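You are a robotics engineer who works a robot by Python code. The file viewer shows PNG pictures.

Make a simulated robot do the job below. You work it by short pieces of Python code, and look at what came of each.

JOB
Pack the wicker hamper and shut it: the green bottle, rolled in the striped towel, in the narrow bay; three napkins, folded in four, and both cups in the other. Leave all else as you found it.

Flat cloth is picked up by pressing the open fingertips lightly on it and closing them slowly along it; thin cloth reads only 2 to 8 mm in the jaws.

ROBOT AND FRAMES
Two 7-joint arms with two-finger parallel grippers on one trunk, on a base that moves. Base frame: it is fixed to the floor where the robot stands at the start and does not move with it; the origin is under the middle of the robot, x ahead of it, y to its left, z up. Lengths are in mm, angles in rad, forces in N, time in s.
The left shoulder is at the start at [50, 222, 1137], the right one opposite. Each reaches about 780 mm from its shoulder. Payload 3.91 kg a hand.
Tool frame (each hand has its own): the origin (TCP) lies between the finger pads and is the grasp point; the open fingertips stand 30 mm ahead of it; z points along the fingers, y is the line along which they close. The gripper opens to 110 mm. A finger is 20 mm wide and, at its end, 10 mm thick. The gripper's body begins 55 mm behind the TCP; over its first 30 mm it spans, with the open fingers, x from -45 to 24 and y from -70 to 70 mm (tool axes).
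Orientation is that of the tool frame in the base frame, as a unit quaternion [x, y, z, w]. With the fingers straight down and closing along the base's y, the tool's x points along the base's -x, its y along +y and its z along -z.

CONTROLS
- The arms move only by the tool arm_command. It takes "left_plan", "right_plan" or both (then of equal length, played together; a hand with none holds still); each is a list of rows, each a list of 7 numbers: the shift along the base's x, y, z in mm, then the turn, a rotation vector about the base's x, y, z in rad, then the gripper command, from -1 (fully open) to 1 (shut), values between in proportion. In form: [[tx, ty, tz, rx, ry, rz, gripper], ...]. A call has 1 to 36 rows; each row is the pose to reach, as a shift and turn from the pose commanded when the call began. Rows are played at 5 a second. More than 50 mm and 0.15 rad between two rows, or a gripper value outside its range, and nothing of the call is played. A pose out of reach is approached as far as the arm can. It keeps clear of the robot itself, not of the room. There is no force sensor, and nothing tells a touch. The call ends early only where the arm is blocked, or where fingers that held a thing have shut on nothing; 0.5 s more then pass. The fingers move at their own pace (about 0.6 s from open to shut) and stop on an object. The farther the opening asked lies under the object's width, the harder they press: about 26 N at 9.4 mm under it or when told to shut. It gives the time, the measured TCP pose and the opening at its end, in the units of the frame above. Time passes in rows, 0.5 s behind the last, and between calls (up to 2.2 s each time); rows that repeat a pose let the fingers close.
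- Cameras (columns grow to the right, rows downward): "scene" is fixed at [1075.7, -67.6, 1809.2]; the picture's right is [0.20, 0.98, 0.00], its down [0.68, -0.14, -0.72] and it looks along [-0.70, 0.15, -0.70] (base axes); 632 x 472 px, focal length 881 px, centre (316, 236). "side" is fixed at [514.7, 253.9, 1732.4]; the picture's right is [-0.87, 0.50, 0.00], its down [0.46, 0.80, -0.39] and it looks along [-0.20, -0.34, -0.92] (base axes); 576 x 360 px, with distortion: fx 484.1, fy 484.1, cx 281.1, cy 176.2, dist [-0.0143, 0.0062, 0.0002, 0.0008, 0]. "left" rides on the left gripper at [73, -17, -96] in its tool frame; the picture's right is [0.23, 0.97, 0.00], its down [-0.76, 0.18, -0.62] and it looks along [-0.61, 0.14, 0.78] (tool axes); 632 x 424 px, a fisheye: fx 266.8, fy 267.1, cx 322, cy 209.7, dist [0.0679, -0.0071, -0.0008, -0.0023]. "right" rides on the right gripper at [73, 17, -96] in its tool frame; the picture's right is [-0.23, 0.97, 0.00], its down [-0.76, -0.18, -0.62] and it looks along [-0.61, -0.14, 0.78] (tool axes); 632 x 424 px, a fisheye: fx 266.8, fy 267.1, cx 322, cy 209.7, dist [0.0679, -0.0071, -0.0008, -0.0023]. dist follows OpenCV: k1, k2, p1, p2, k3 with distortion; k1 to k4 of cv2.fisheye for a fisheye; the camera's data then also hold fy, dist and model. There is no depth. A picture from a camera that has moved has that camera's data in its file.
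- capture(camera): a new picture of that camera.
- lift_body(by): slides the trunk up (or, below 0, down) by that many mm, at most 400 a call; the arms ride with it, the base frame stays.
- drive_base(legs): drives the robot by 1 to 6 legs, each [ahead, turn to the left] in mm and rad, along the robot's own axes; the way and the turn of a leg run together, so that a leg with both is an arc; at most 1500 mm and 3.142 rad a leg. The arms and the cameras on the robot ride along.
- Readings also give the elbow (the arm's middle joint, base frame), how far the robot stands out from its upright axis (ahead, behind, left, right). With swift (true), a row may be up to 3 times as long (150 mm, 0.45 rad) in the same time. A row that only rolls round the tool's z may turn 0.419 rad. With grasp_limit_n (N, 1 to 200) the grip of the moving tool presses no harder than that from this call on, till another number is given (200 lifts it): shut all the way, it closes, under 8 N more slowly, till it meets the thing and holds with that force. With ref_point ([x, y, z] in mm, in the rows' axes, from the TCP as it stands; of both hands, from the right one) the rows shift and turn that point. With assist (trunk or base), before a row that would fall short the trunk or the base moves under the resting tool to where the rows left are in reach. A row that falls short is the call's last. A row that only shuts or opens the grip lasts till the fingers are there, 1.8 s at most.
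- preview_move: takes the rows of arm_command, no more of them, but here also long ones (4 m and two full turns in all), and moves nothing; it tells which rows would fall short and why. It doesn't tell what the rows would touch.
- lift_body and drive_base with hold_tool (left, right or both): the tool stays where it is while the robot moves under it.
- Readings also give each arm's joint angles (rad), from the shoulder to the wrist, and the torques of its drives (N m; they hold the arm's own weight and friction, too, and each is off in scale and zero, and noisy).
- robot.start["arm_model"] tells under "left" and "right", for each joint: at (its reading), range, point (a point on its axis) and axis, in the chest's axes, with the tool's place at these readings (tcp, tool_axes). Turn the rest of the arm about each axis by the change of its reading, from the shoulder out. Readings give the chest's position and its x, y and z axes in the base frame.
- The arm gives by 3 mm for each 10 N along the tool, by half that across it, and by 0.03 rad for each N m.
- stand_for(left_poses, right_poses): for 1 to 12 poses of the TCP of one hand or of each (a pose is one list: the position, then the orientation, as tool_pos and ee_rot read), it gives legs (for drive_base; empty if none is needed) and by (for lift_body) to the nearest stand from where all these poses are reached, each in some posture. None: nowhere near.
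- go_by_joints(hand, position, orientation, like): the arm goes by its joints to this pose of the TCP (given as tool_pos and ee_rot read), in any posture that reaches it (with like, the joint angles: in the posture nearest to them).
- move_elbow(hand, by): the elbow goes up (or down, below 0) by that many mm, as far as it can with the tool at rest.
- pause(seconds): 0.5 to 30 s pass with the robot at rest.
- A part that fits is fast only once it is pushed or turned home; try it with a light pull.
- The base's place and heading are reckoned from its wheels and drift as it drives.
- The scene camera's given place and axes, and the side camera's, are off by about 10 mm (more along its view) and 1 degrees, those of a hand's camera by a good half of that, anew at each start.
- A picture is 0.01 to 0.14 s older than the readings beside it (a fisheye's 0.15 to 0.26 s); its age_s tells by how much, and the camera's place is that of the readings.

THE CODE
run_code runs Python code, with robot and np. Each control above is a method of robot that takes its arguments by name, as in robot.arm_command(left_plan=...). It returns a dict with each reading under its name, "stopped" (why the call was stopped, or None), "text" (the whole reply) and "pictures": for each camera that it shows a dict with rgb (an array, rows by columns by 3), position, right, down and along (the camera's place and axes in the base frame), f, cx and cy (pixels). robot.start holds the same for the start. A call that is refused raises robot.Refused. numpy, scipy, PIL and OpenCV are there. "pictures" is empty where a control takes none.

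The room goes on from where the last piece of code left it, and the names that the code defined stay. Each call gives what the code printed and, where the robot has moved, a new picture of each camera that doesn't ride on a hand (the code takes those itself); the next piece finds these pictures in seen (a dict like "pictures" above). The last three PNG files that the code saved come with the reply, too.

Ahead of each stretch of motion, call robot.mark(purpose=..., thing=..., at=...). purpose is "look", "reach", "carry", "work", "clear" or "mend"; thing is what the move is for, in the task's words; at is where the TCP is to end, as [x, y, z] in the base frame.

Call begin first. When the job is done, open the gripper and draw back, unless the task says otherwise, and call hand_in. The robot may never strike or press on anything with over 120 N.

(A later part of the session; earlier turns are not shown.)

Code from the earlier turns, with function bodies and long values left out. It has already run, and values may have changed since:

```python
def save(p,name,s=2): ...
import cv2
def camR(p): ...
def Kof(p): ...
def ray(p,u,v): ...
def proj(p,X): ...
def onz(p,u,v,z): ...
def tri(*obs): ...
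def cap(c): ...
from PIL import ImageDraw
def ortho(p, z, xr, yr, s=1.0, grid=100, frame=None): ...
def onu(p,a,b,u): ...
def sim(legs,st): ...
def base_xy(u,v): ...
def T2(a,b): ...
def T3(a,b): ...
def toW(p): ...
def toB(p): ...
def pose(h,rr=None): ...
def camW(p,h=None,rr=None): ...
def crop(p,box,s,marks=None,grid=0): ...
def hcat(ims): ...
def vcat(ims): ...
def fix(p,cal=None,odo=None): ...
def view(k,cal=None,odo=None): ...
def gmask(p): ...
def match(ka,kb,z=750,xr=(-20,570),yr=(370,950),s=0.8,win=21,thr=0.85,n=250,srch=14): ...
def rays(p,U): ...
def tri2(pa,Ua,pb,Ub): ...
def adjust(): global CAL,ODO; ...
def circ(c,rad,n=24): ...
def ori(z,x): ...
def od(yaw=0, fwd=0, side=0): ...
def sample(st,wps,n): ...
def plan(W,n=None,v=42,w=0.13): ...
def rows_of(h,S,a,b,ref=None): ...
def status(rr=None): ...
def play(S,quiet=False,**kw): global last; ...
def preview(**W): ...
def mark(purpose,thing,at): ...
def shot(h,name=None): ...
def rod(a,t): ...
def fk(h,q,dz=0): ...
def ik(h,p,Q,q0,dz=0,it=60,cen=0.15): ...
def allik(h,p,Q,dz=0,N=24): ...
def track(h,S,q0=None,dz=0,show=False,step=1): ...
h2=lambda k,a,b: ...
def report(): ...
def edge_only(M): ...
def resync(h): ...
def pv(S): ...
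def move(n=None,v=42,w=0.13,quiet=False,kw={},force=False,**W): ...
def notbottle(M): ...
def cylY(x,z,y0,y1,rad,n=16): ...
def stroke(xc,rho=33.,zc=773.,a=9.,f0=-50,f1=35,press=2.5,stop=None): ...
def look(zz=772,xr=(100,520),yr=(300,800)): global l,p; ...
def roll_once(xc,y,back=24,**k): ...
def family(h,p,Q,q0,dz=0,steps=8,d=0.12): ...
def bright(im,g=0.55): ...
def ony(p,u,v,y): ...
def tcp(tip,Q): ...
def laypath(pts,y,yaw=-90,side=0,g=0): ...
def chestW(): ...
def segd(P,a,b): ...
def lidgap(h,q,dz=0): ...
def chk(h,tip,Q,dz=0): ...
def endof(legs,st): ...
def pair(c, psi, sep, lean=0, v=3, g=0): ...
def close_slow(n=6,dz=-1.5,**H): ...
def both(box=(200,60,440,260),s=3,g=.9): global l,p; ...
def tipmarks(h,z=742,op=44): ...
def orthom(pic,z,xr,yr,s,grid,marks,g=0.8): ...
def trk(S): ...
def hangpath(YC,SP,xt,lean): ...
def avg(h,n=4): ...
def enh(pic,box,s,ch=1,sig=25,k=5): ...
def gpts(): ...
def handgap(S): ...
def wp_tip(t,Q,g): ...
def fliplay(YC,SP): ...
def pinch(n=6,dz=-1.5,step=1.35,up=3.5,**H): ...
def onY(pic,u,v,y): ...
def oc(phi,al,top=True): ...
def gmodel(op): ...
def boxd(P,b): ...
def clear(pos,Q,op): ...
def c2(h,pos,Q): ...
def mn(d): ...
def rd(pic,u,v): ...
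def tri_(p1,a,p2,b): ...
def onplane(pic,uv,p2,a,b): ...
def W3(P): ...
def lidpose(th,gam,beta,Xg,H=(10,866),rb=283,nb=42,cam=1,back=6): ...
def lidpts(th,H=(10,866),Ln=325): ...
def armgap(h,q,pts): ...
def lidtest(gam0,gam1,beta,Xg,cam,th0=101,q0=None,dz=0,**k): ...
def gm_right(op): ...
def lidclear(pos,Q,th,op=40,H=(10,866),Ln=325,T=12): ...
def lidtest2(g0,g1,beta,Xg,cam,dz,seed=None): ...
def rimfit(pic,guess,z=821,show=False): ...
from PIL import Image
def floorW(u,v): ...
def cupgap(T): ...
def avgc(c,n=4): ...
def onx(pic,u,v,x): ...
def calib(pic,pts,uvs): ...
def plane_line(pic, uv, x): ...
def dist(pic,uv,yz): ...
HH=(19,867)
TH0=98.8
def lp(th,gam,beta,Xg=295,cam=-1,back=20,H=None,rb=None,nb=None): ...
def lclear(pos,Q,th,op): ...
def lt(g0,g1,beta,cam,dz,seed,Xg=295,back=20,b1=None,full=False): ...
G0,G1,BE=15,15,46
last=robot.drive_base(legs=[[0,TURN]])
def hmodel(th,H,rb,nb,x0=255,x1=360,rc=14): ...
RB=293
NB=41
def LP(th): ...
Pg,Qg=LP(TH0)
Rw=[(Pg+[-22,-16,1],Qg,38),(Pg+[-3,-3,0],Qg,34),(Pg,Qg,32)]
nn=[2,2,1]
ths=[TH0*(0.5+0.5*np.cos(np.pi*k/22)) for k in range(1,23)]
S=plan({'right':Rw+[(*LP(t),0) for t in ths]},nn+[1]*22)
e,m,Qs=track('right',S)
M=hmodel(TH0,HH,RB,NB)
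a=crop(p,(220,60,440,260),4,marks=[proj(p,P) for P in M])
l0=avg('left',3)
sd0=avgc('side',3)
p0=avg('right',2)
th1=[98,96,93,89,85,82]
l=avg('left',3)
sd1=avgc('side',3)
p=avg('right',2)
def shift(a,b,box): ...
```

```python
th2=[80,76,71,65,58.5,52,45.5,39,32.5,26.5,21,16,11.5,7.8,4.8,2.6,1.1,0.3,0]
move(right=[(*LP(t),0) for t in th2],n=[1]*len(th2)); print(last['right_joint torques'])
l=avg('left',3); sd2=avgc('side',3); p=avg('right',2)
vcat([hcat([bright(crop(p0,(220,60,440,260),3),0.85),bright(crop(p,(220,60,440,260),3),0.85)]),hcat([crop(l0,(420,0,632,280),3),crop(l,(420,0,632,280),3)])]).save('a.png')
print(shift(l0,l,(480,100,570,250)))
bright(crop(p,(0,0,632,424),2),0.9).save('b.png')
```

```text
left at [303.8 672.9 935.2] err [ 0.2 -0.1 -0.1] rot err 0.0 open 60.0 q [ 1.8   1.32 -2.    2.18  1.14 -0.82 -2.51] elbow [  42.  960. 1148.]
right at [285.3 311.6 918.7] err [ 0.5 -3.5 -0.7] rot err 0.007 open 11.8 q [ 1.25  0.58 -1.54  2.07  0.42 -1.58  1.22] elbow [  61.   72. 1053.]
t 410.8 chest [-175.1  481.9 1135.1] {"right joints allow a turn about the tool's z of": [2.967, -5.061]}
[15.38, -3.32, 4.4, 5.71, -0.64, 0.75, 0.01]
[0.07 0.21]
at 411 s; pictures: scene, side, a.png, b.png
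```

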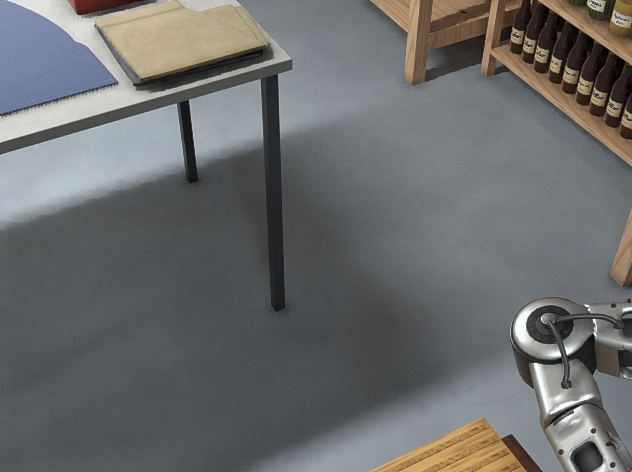

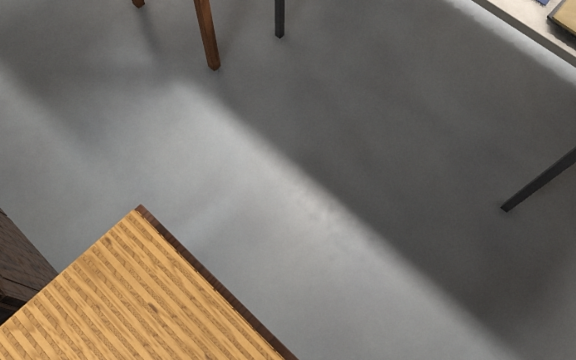

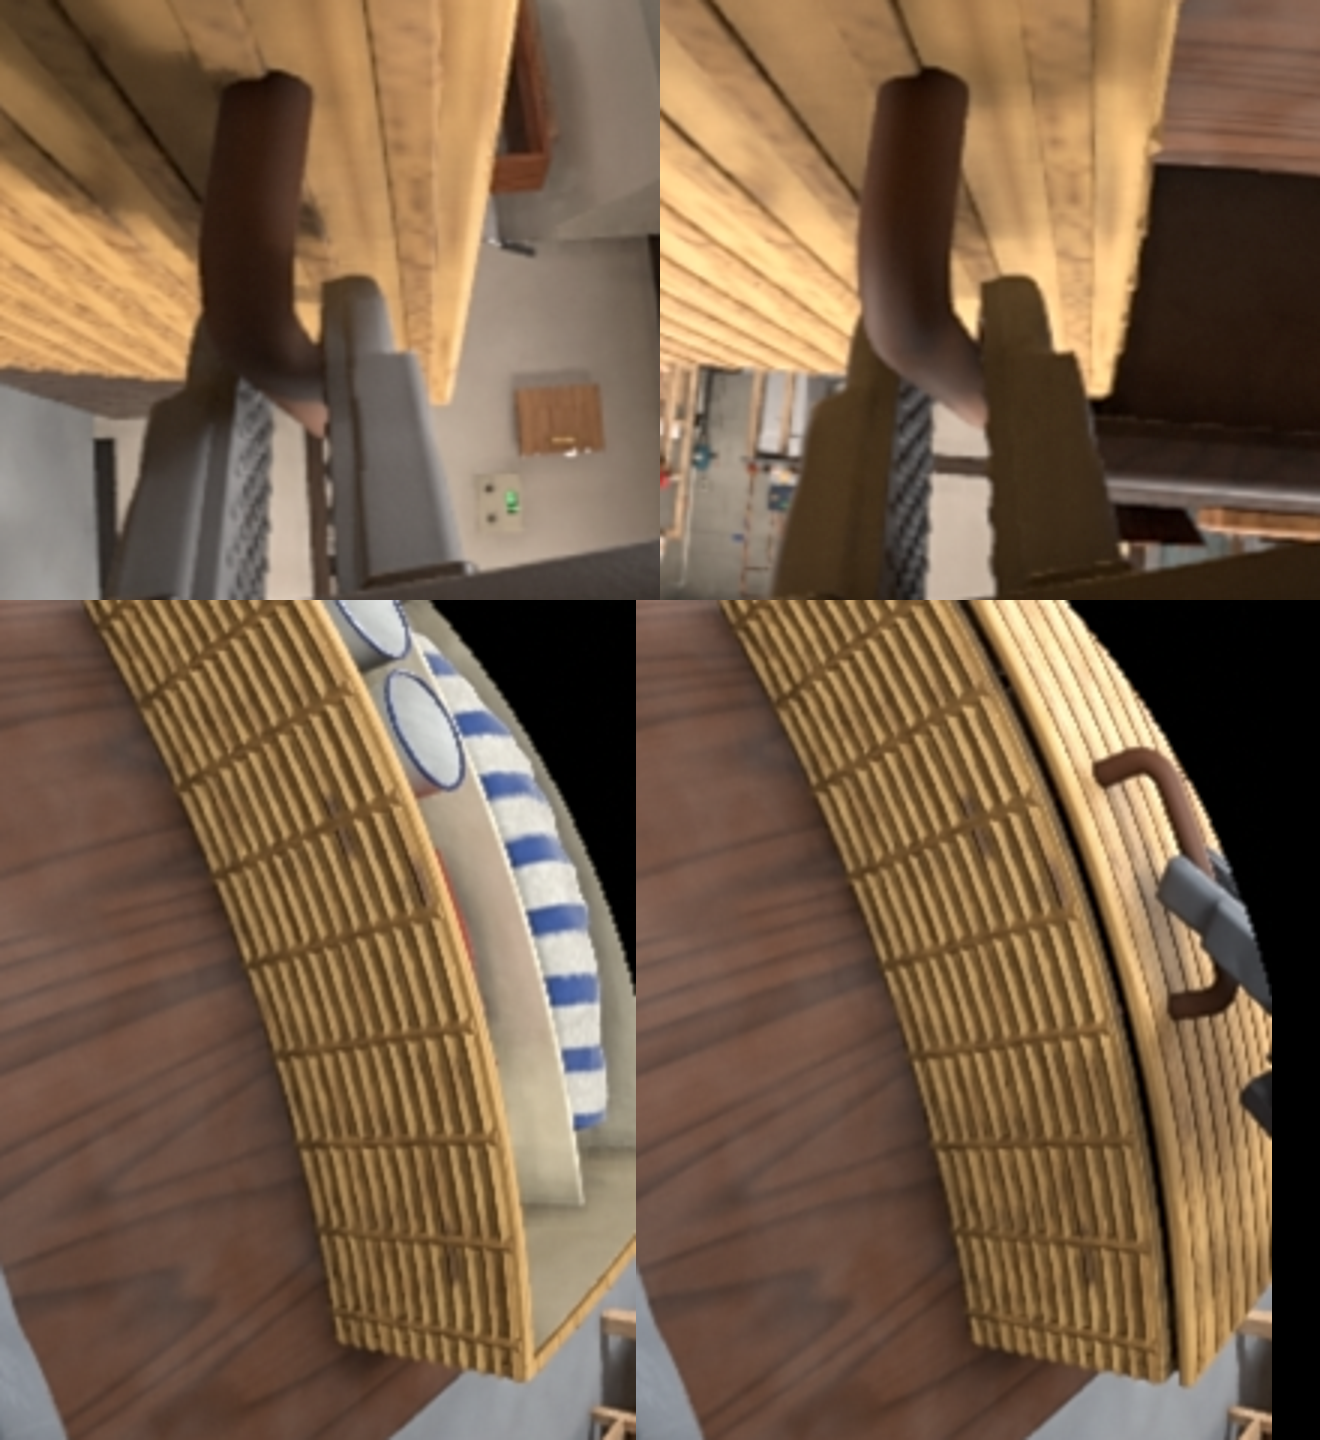

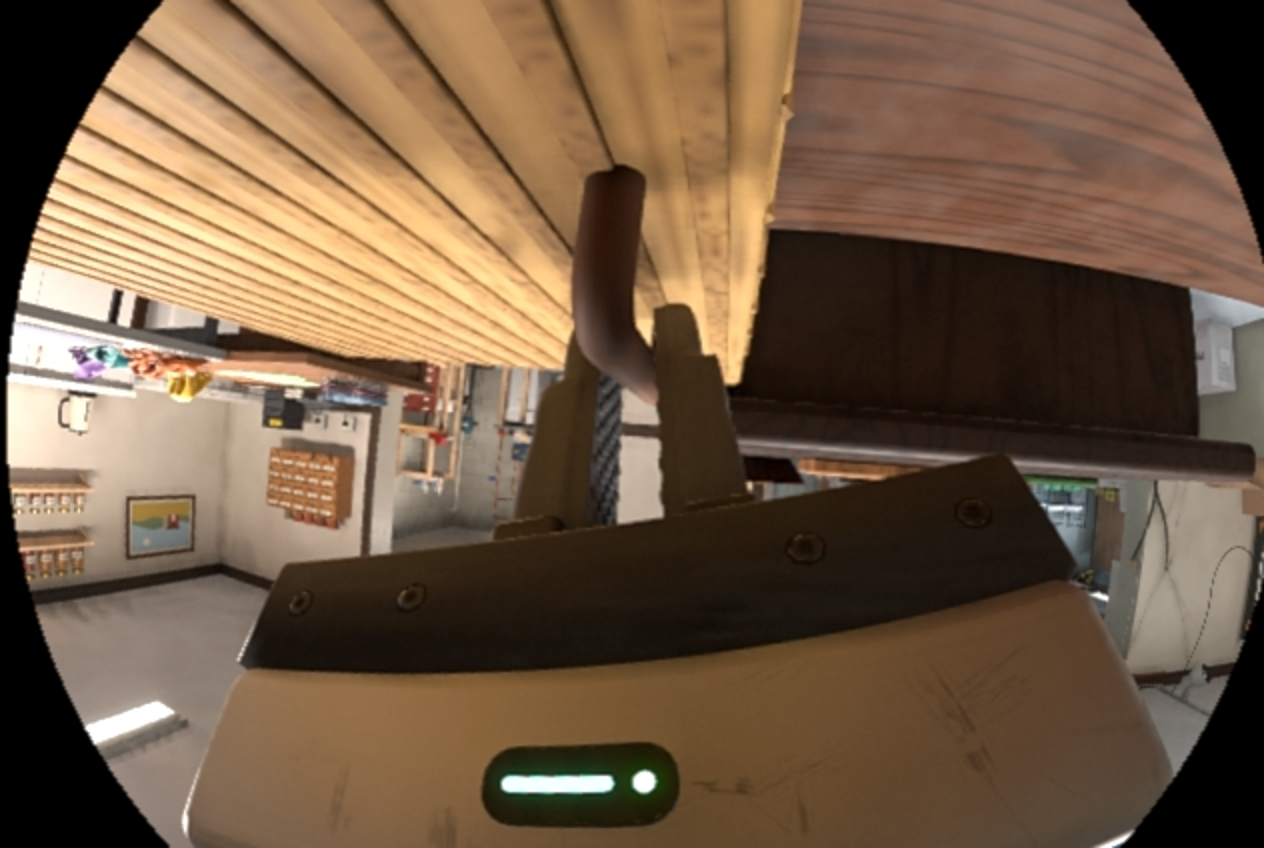

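```python
def wallview(pic,Y=338,xr=(70,460),zr=(835,900),s=3.4):
    xs=np.arange(xr[1],xr[0],-1/s); zs=np.arange(zr[1],zr[0],-1/(s*1.5)); X,Z=np.meshgrid(xs,zs)
    uv=proj(pic,np.stack([X,np.full_like(X,Y),Z],-1)).astype(np.float32)
    im=Image.fromarray(cv2.remap(pic['rgb'].astype(np.uint8),uv[...,0],uv[...,1],cv2.INTER_CUBIC)); d=ImageDraw.Draw(im,'RGBA')
    for z in range(zr[0]+5,zr[1],10): r=(zr[1]-z)*s*1.5; d.line([(0,r),(30,r)],fill=(0,255,255,200)); d.line([(650,r),(670,r)],fill=(0,255,255,200)); d.text((32,r-5),str(z),fill=(0,255,255))
    return im
l=avg('left',6); lC=l
vcat([wallview(l0),wallview(l)]).save('a.png')
```

```text
at 411 s; pictures: a.png
```

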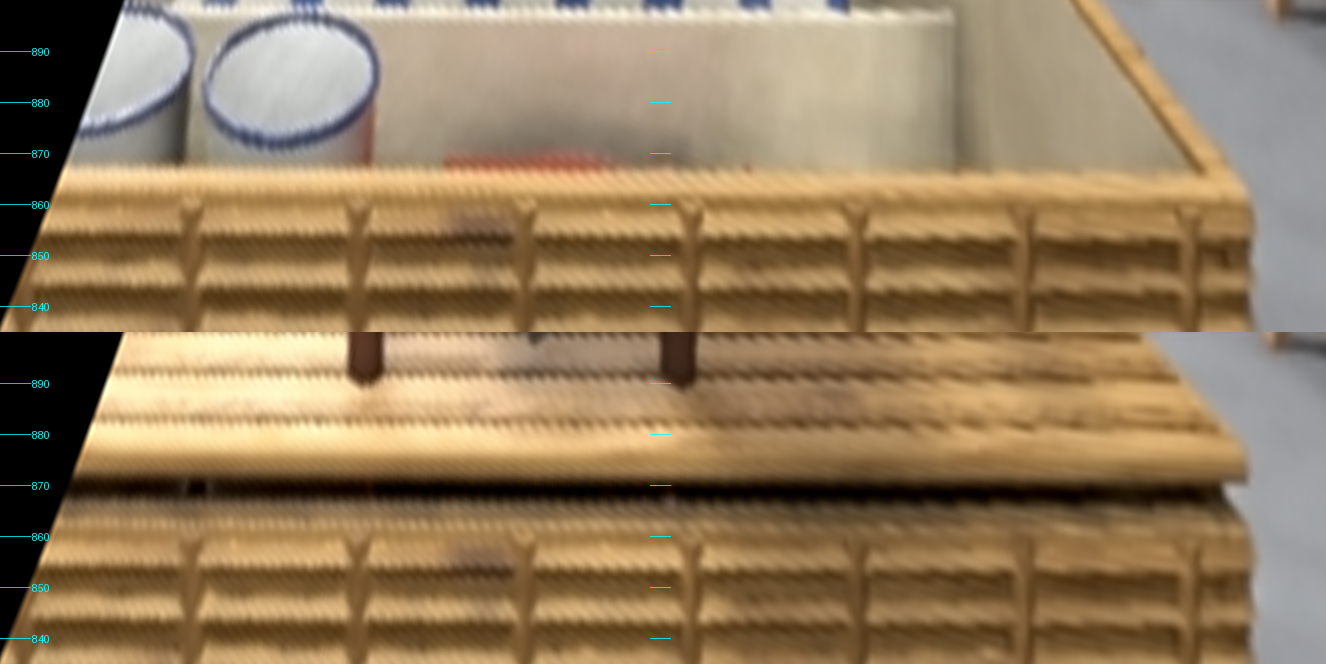

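```python
Pc,Qc=LP(0); _,Qd=LP(-1.8)
Pe=Pc+[0,-2.5,-10]
mark('work','lid',Pe)
move(right=[(Pc+[0,-2,-6],LP(-1.1)[1],0),(Pe,Qd,0)],n=[1,2]); print(last['right_joint torques'])
l=avg('left',6); lD=l; p=avg('right',2)
vcat([wallview(lC),wallview(l),bright(crop(p,(220,60,440,260),3),0.85)]).save('a.png')
```

```text
left at [303.  673.4 935.5] err [-0.6  0.5  0.2] rot err 0.001 open 60.0 q [ 1.8   1.32 -2.    2.18  1.14 -0.82 -2.51] elbow [  42.  960. 1148.]
right at [285.1 312.3 914.9] err [ 0.3 -0.3  5.5] rot err 0.017 open 11.8 q [ 1.24  0.57 -1.56  2.06  0.39 -1.59  1.22] elbow [  62.   75. 1051.]
t 411.6 chest [-176.   482.6 1135.3] {"right joints allow a turn about the tool's z of": [2.967, -5.061]}
[9.46, -1.57, 1.39, 3.27, 0.66, 0.21, 0.21]
at 412 s; pictures: scene, side, a.png
```

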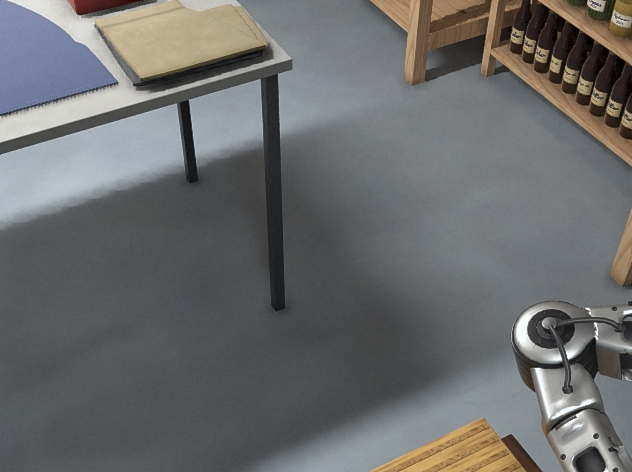

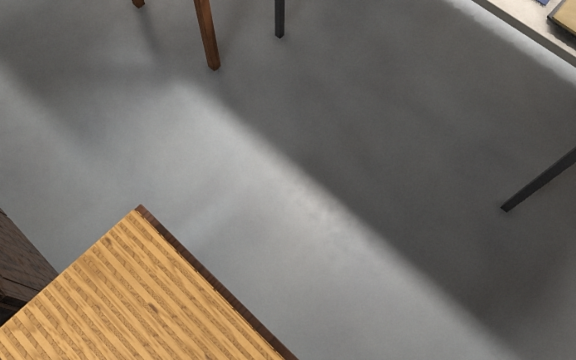

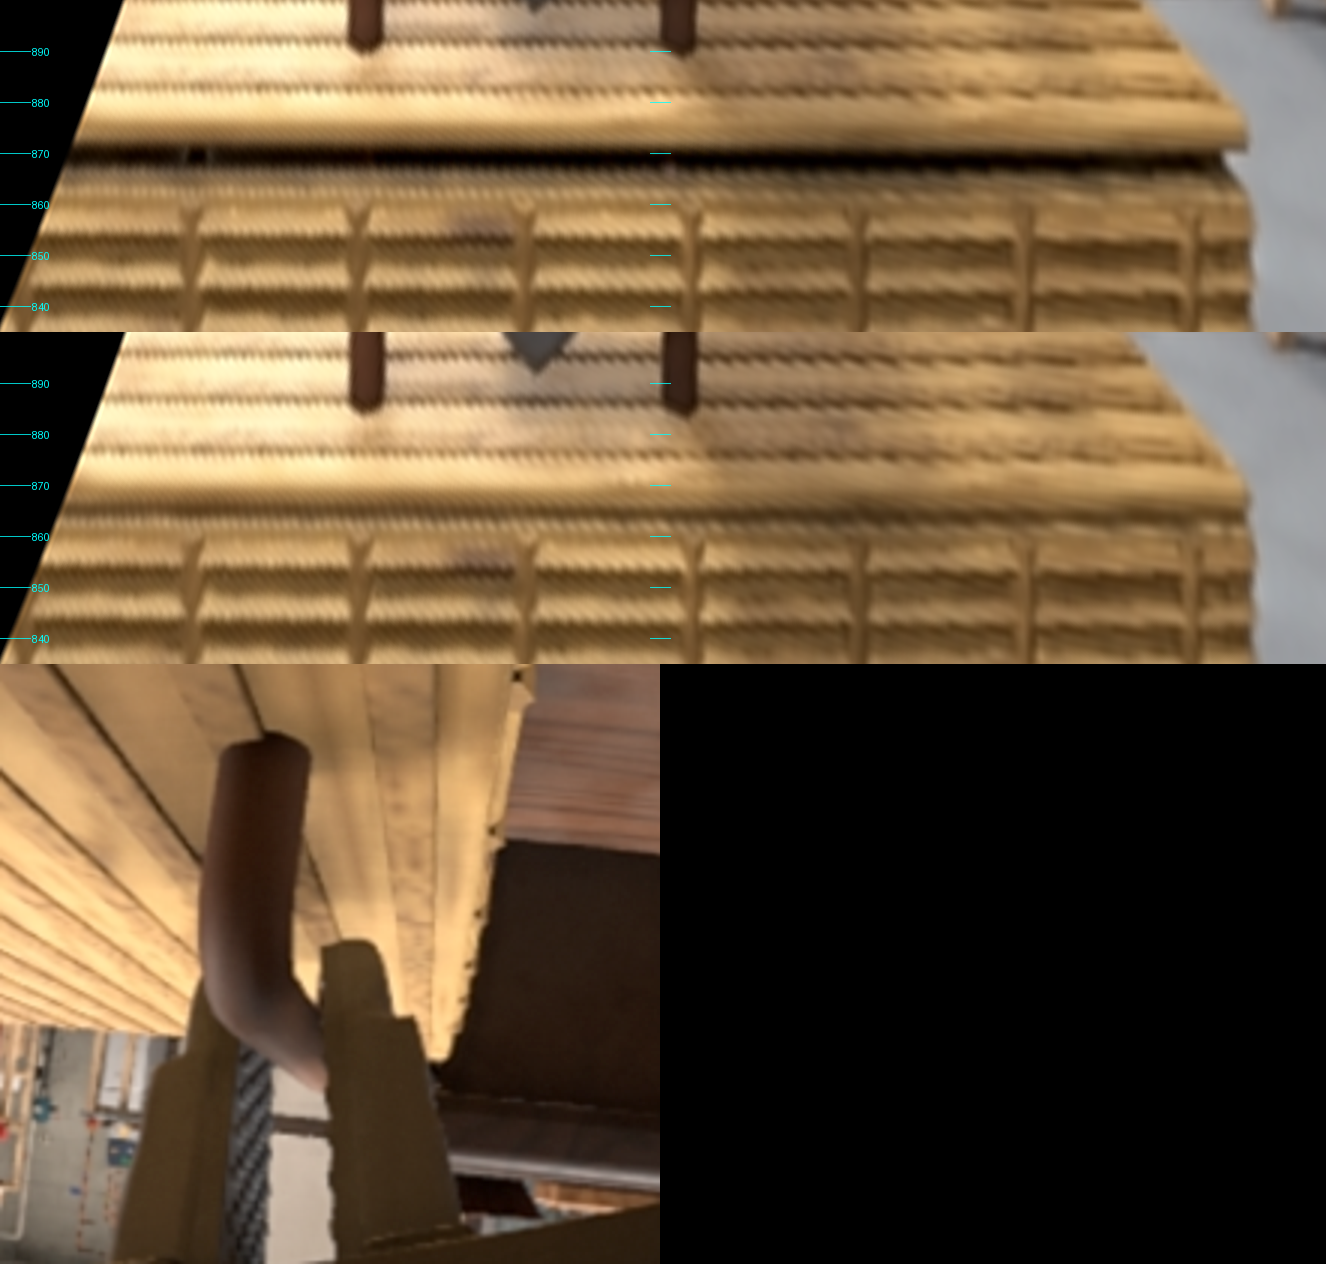

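```python
Pm,Qm=pose('right'); zc=Qm.apply([0,0,1]); Pend=Pm+[-95,10,130]
mark('clear','lid handle',Pend)
move(right=[(Pm+[0,0,-0.5],Qm,30)],n=[1],quiet=True); print(last['right_opening']); assert last['right_opening']>24
move(right=[(Pm-zc*22+[0,0,8],Qm,36),(Pm+[-55,8,80],Qm,80),(Pend,Qm,110)],n=[1,2,3],kw={'grasp_limit_n':200})
l=avg('left',6); p=avg('right',3)
vcat([wallview(lD),wallview(l)]).save('a.png')
vcat([bright(crop(l,(0,0,632,424),2),0.9),bright(crop(p,(0,0,632,424),2),0.9)]).save('b.png')
print(shift(l0,l,(480,100,570,250)))
```

```text
29.6
left at [303.4 673.3 935.5] err [-0.2  0.4  0.2] rot err 0.002 open 60.0 q [ 1.8   1.32 -2.    2.18  1.14 -0.83 -2.52] elbow [  41.  961. 1147.]
right at [ 189.4  321.5 1045.2] err [-0.7 -0.8  0.3] rot err 0.009 open 109.8 q [ 1.62  0.58 -1.46  2.45  0.88 -1.92  1.43] elbow [  75.   72. 1150.]
t 414.1 chest [-175.6  482.5 1133.5] {"right joints allow a turn about the tool's z of": [1.571, -5.236]}
[-0.36  0.1 ]
at 414 s; pictures: scene, side, a.png, b.png
```

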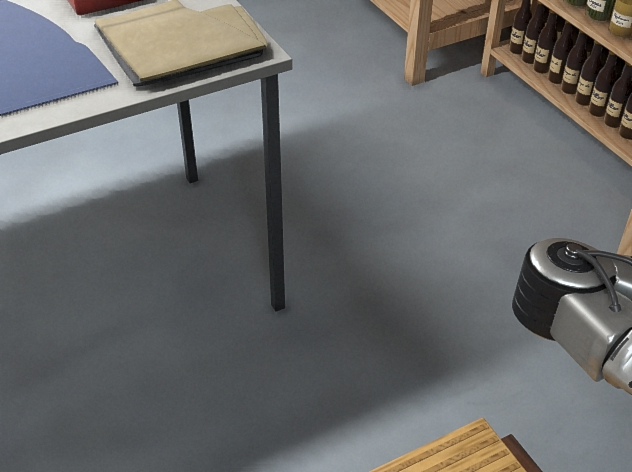

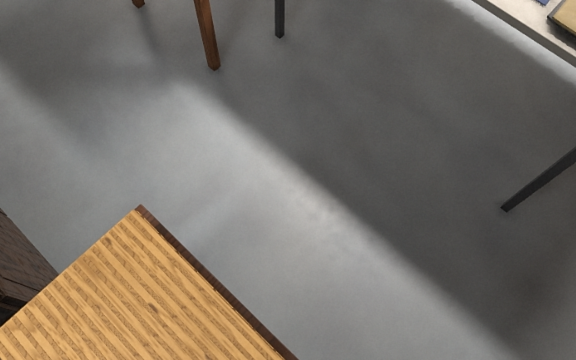

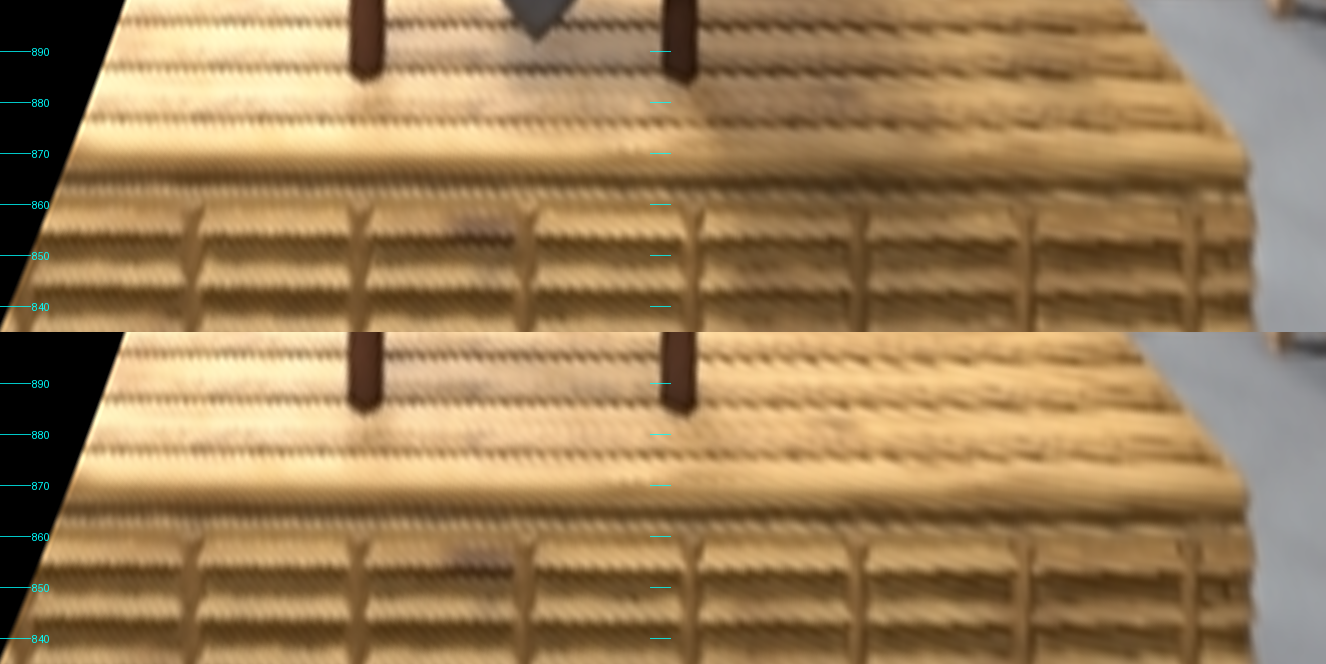

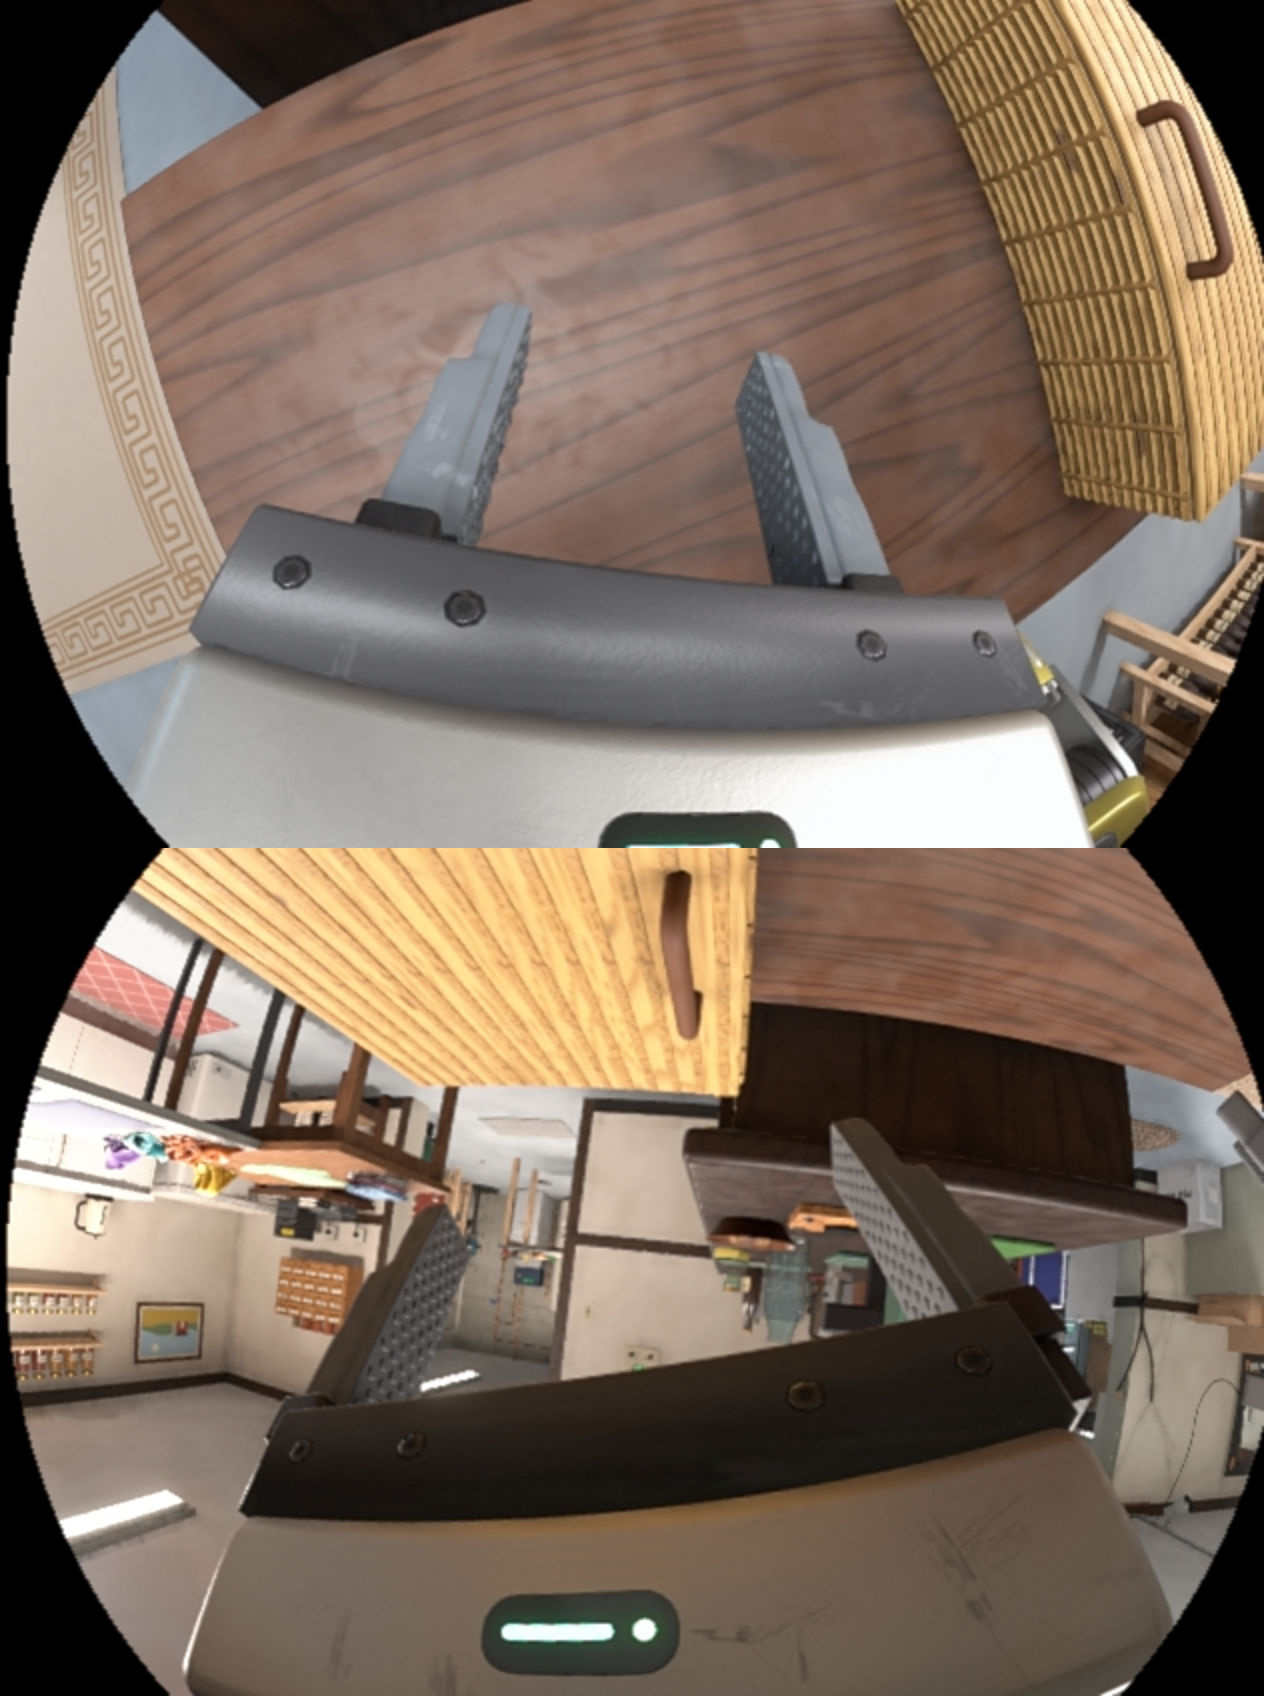

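Request:
hand_in()

```text
Handed in.
```

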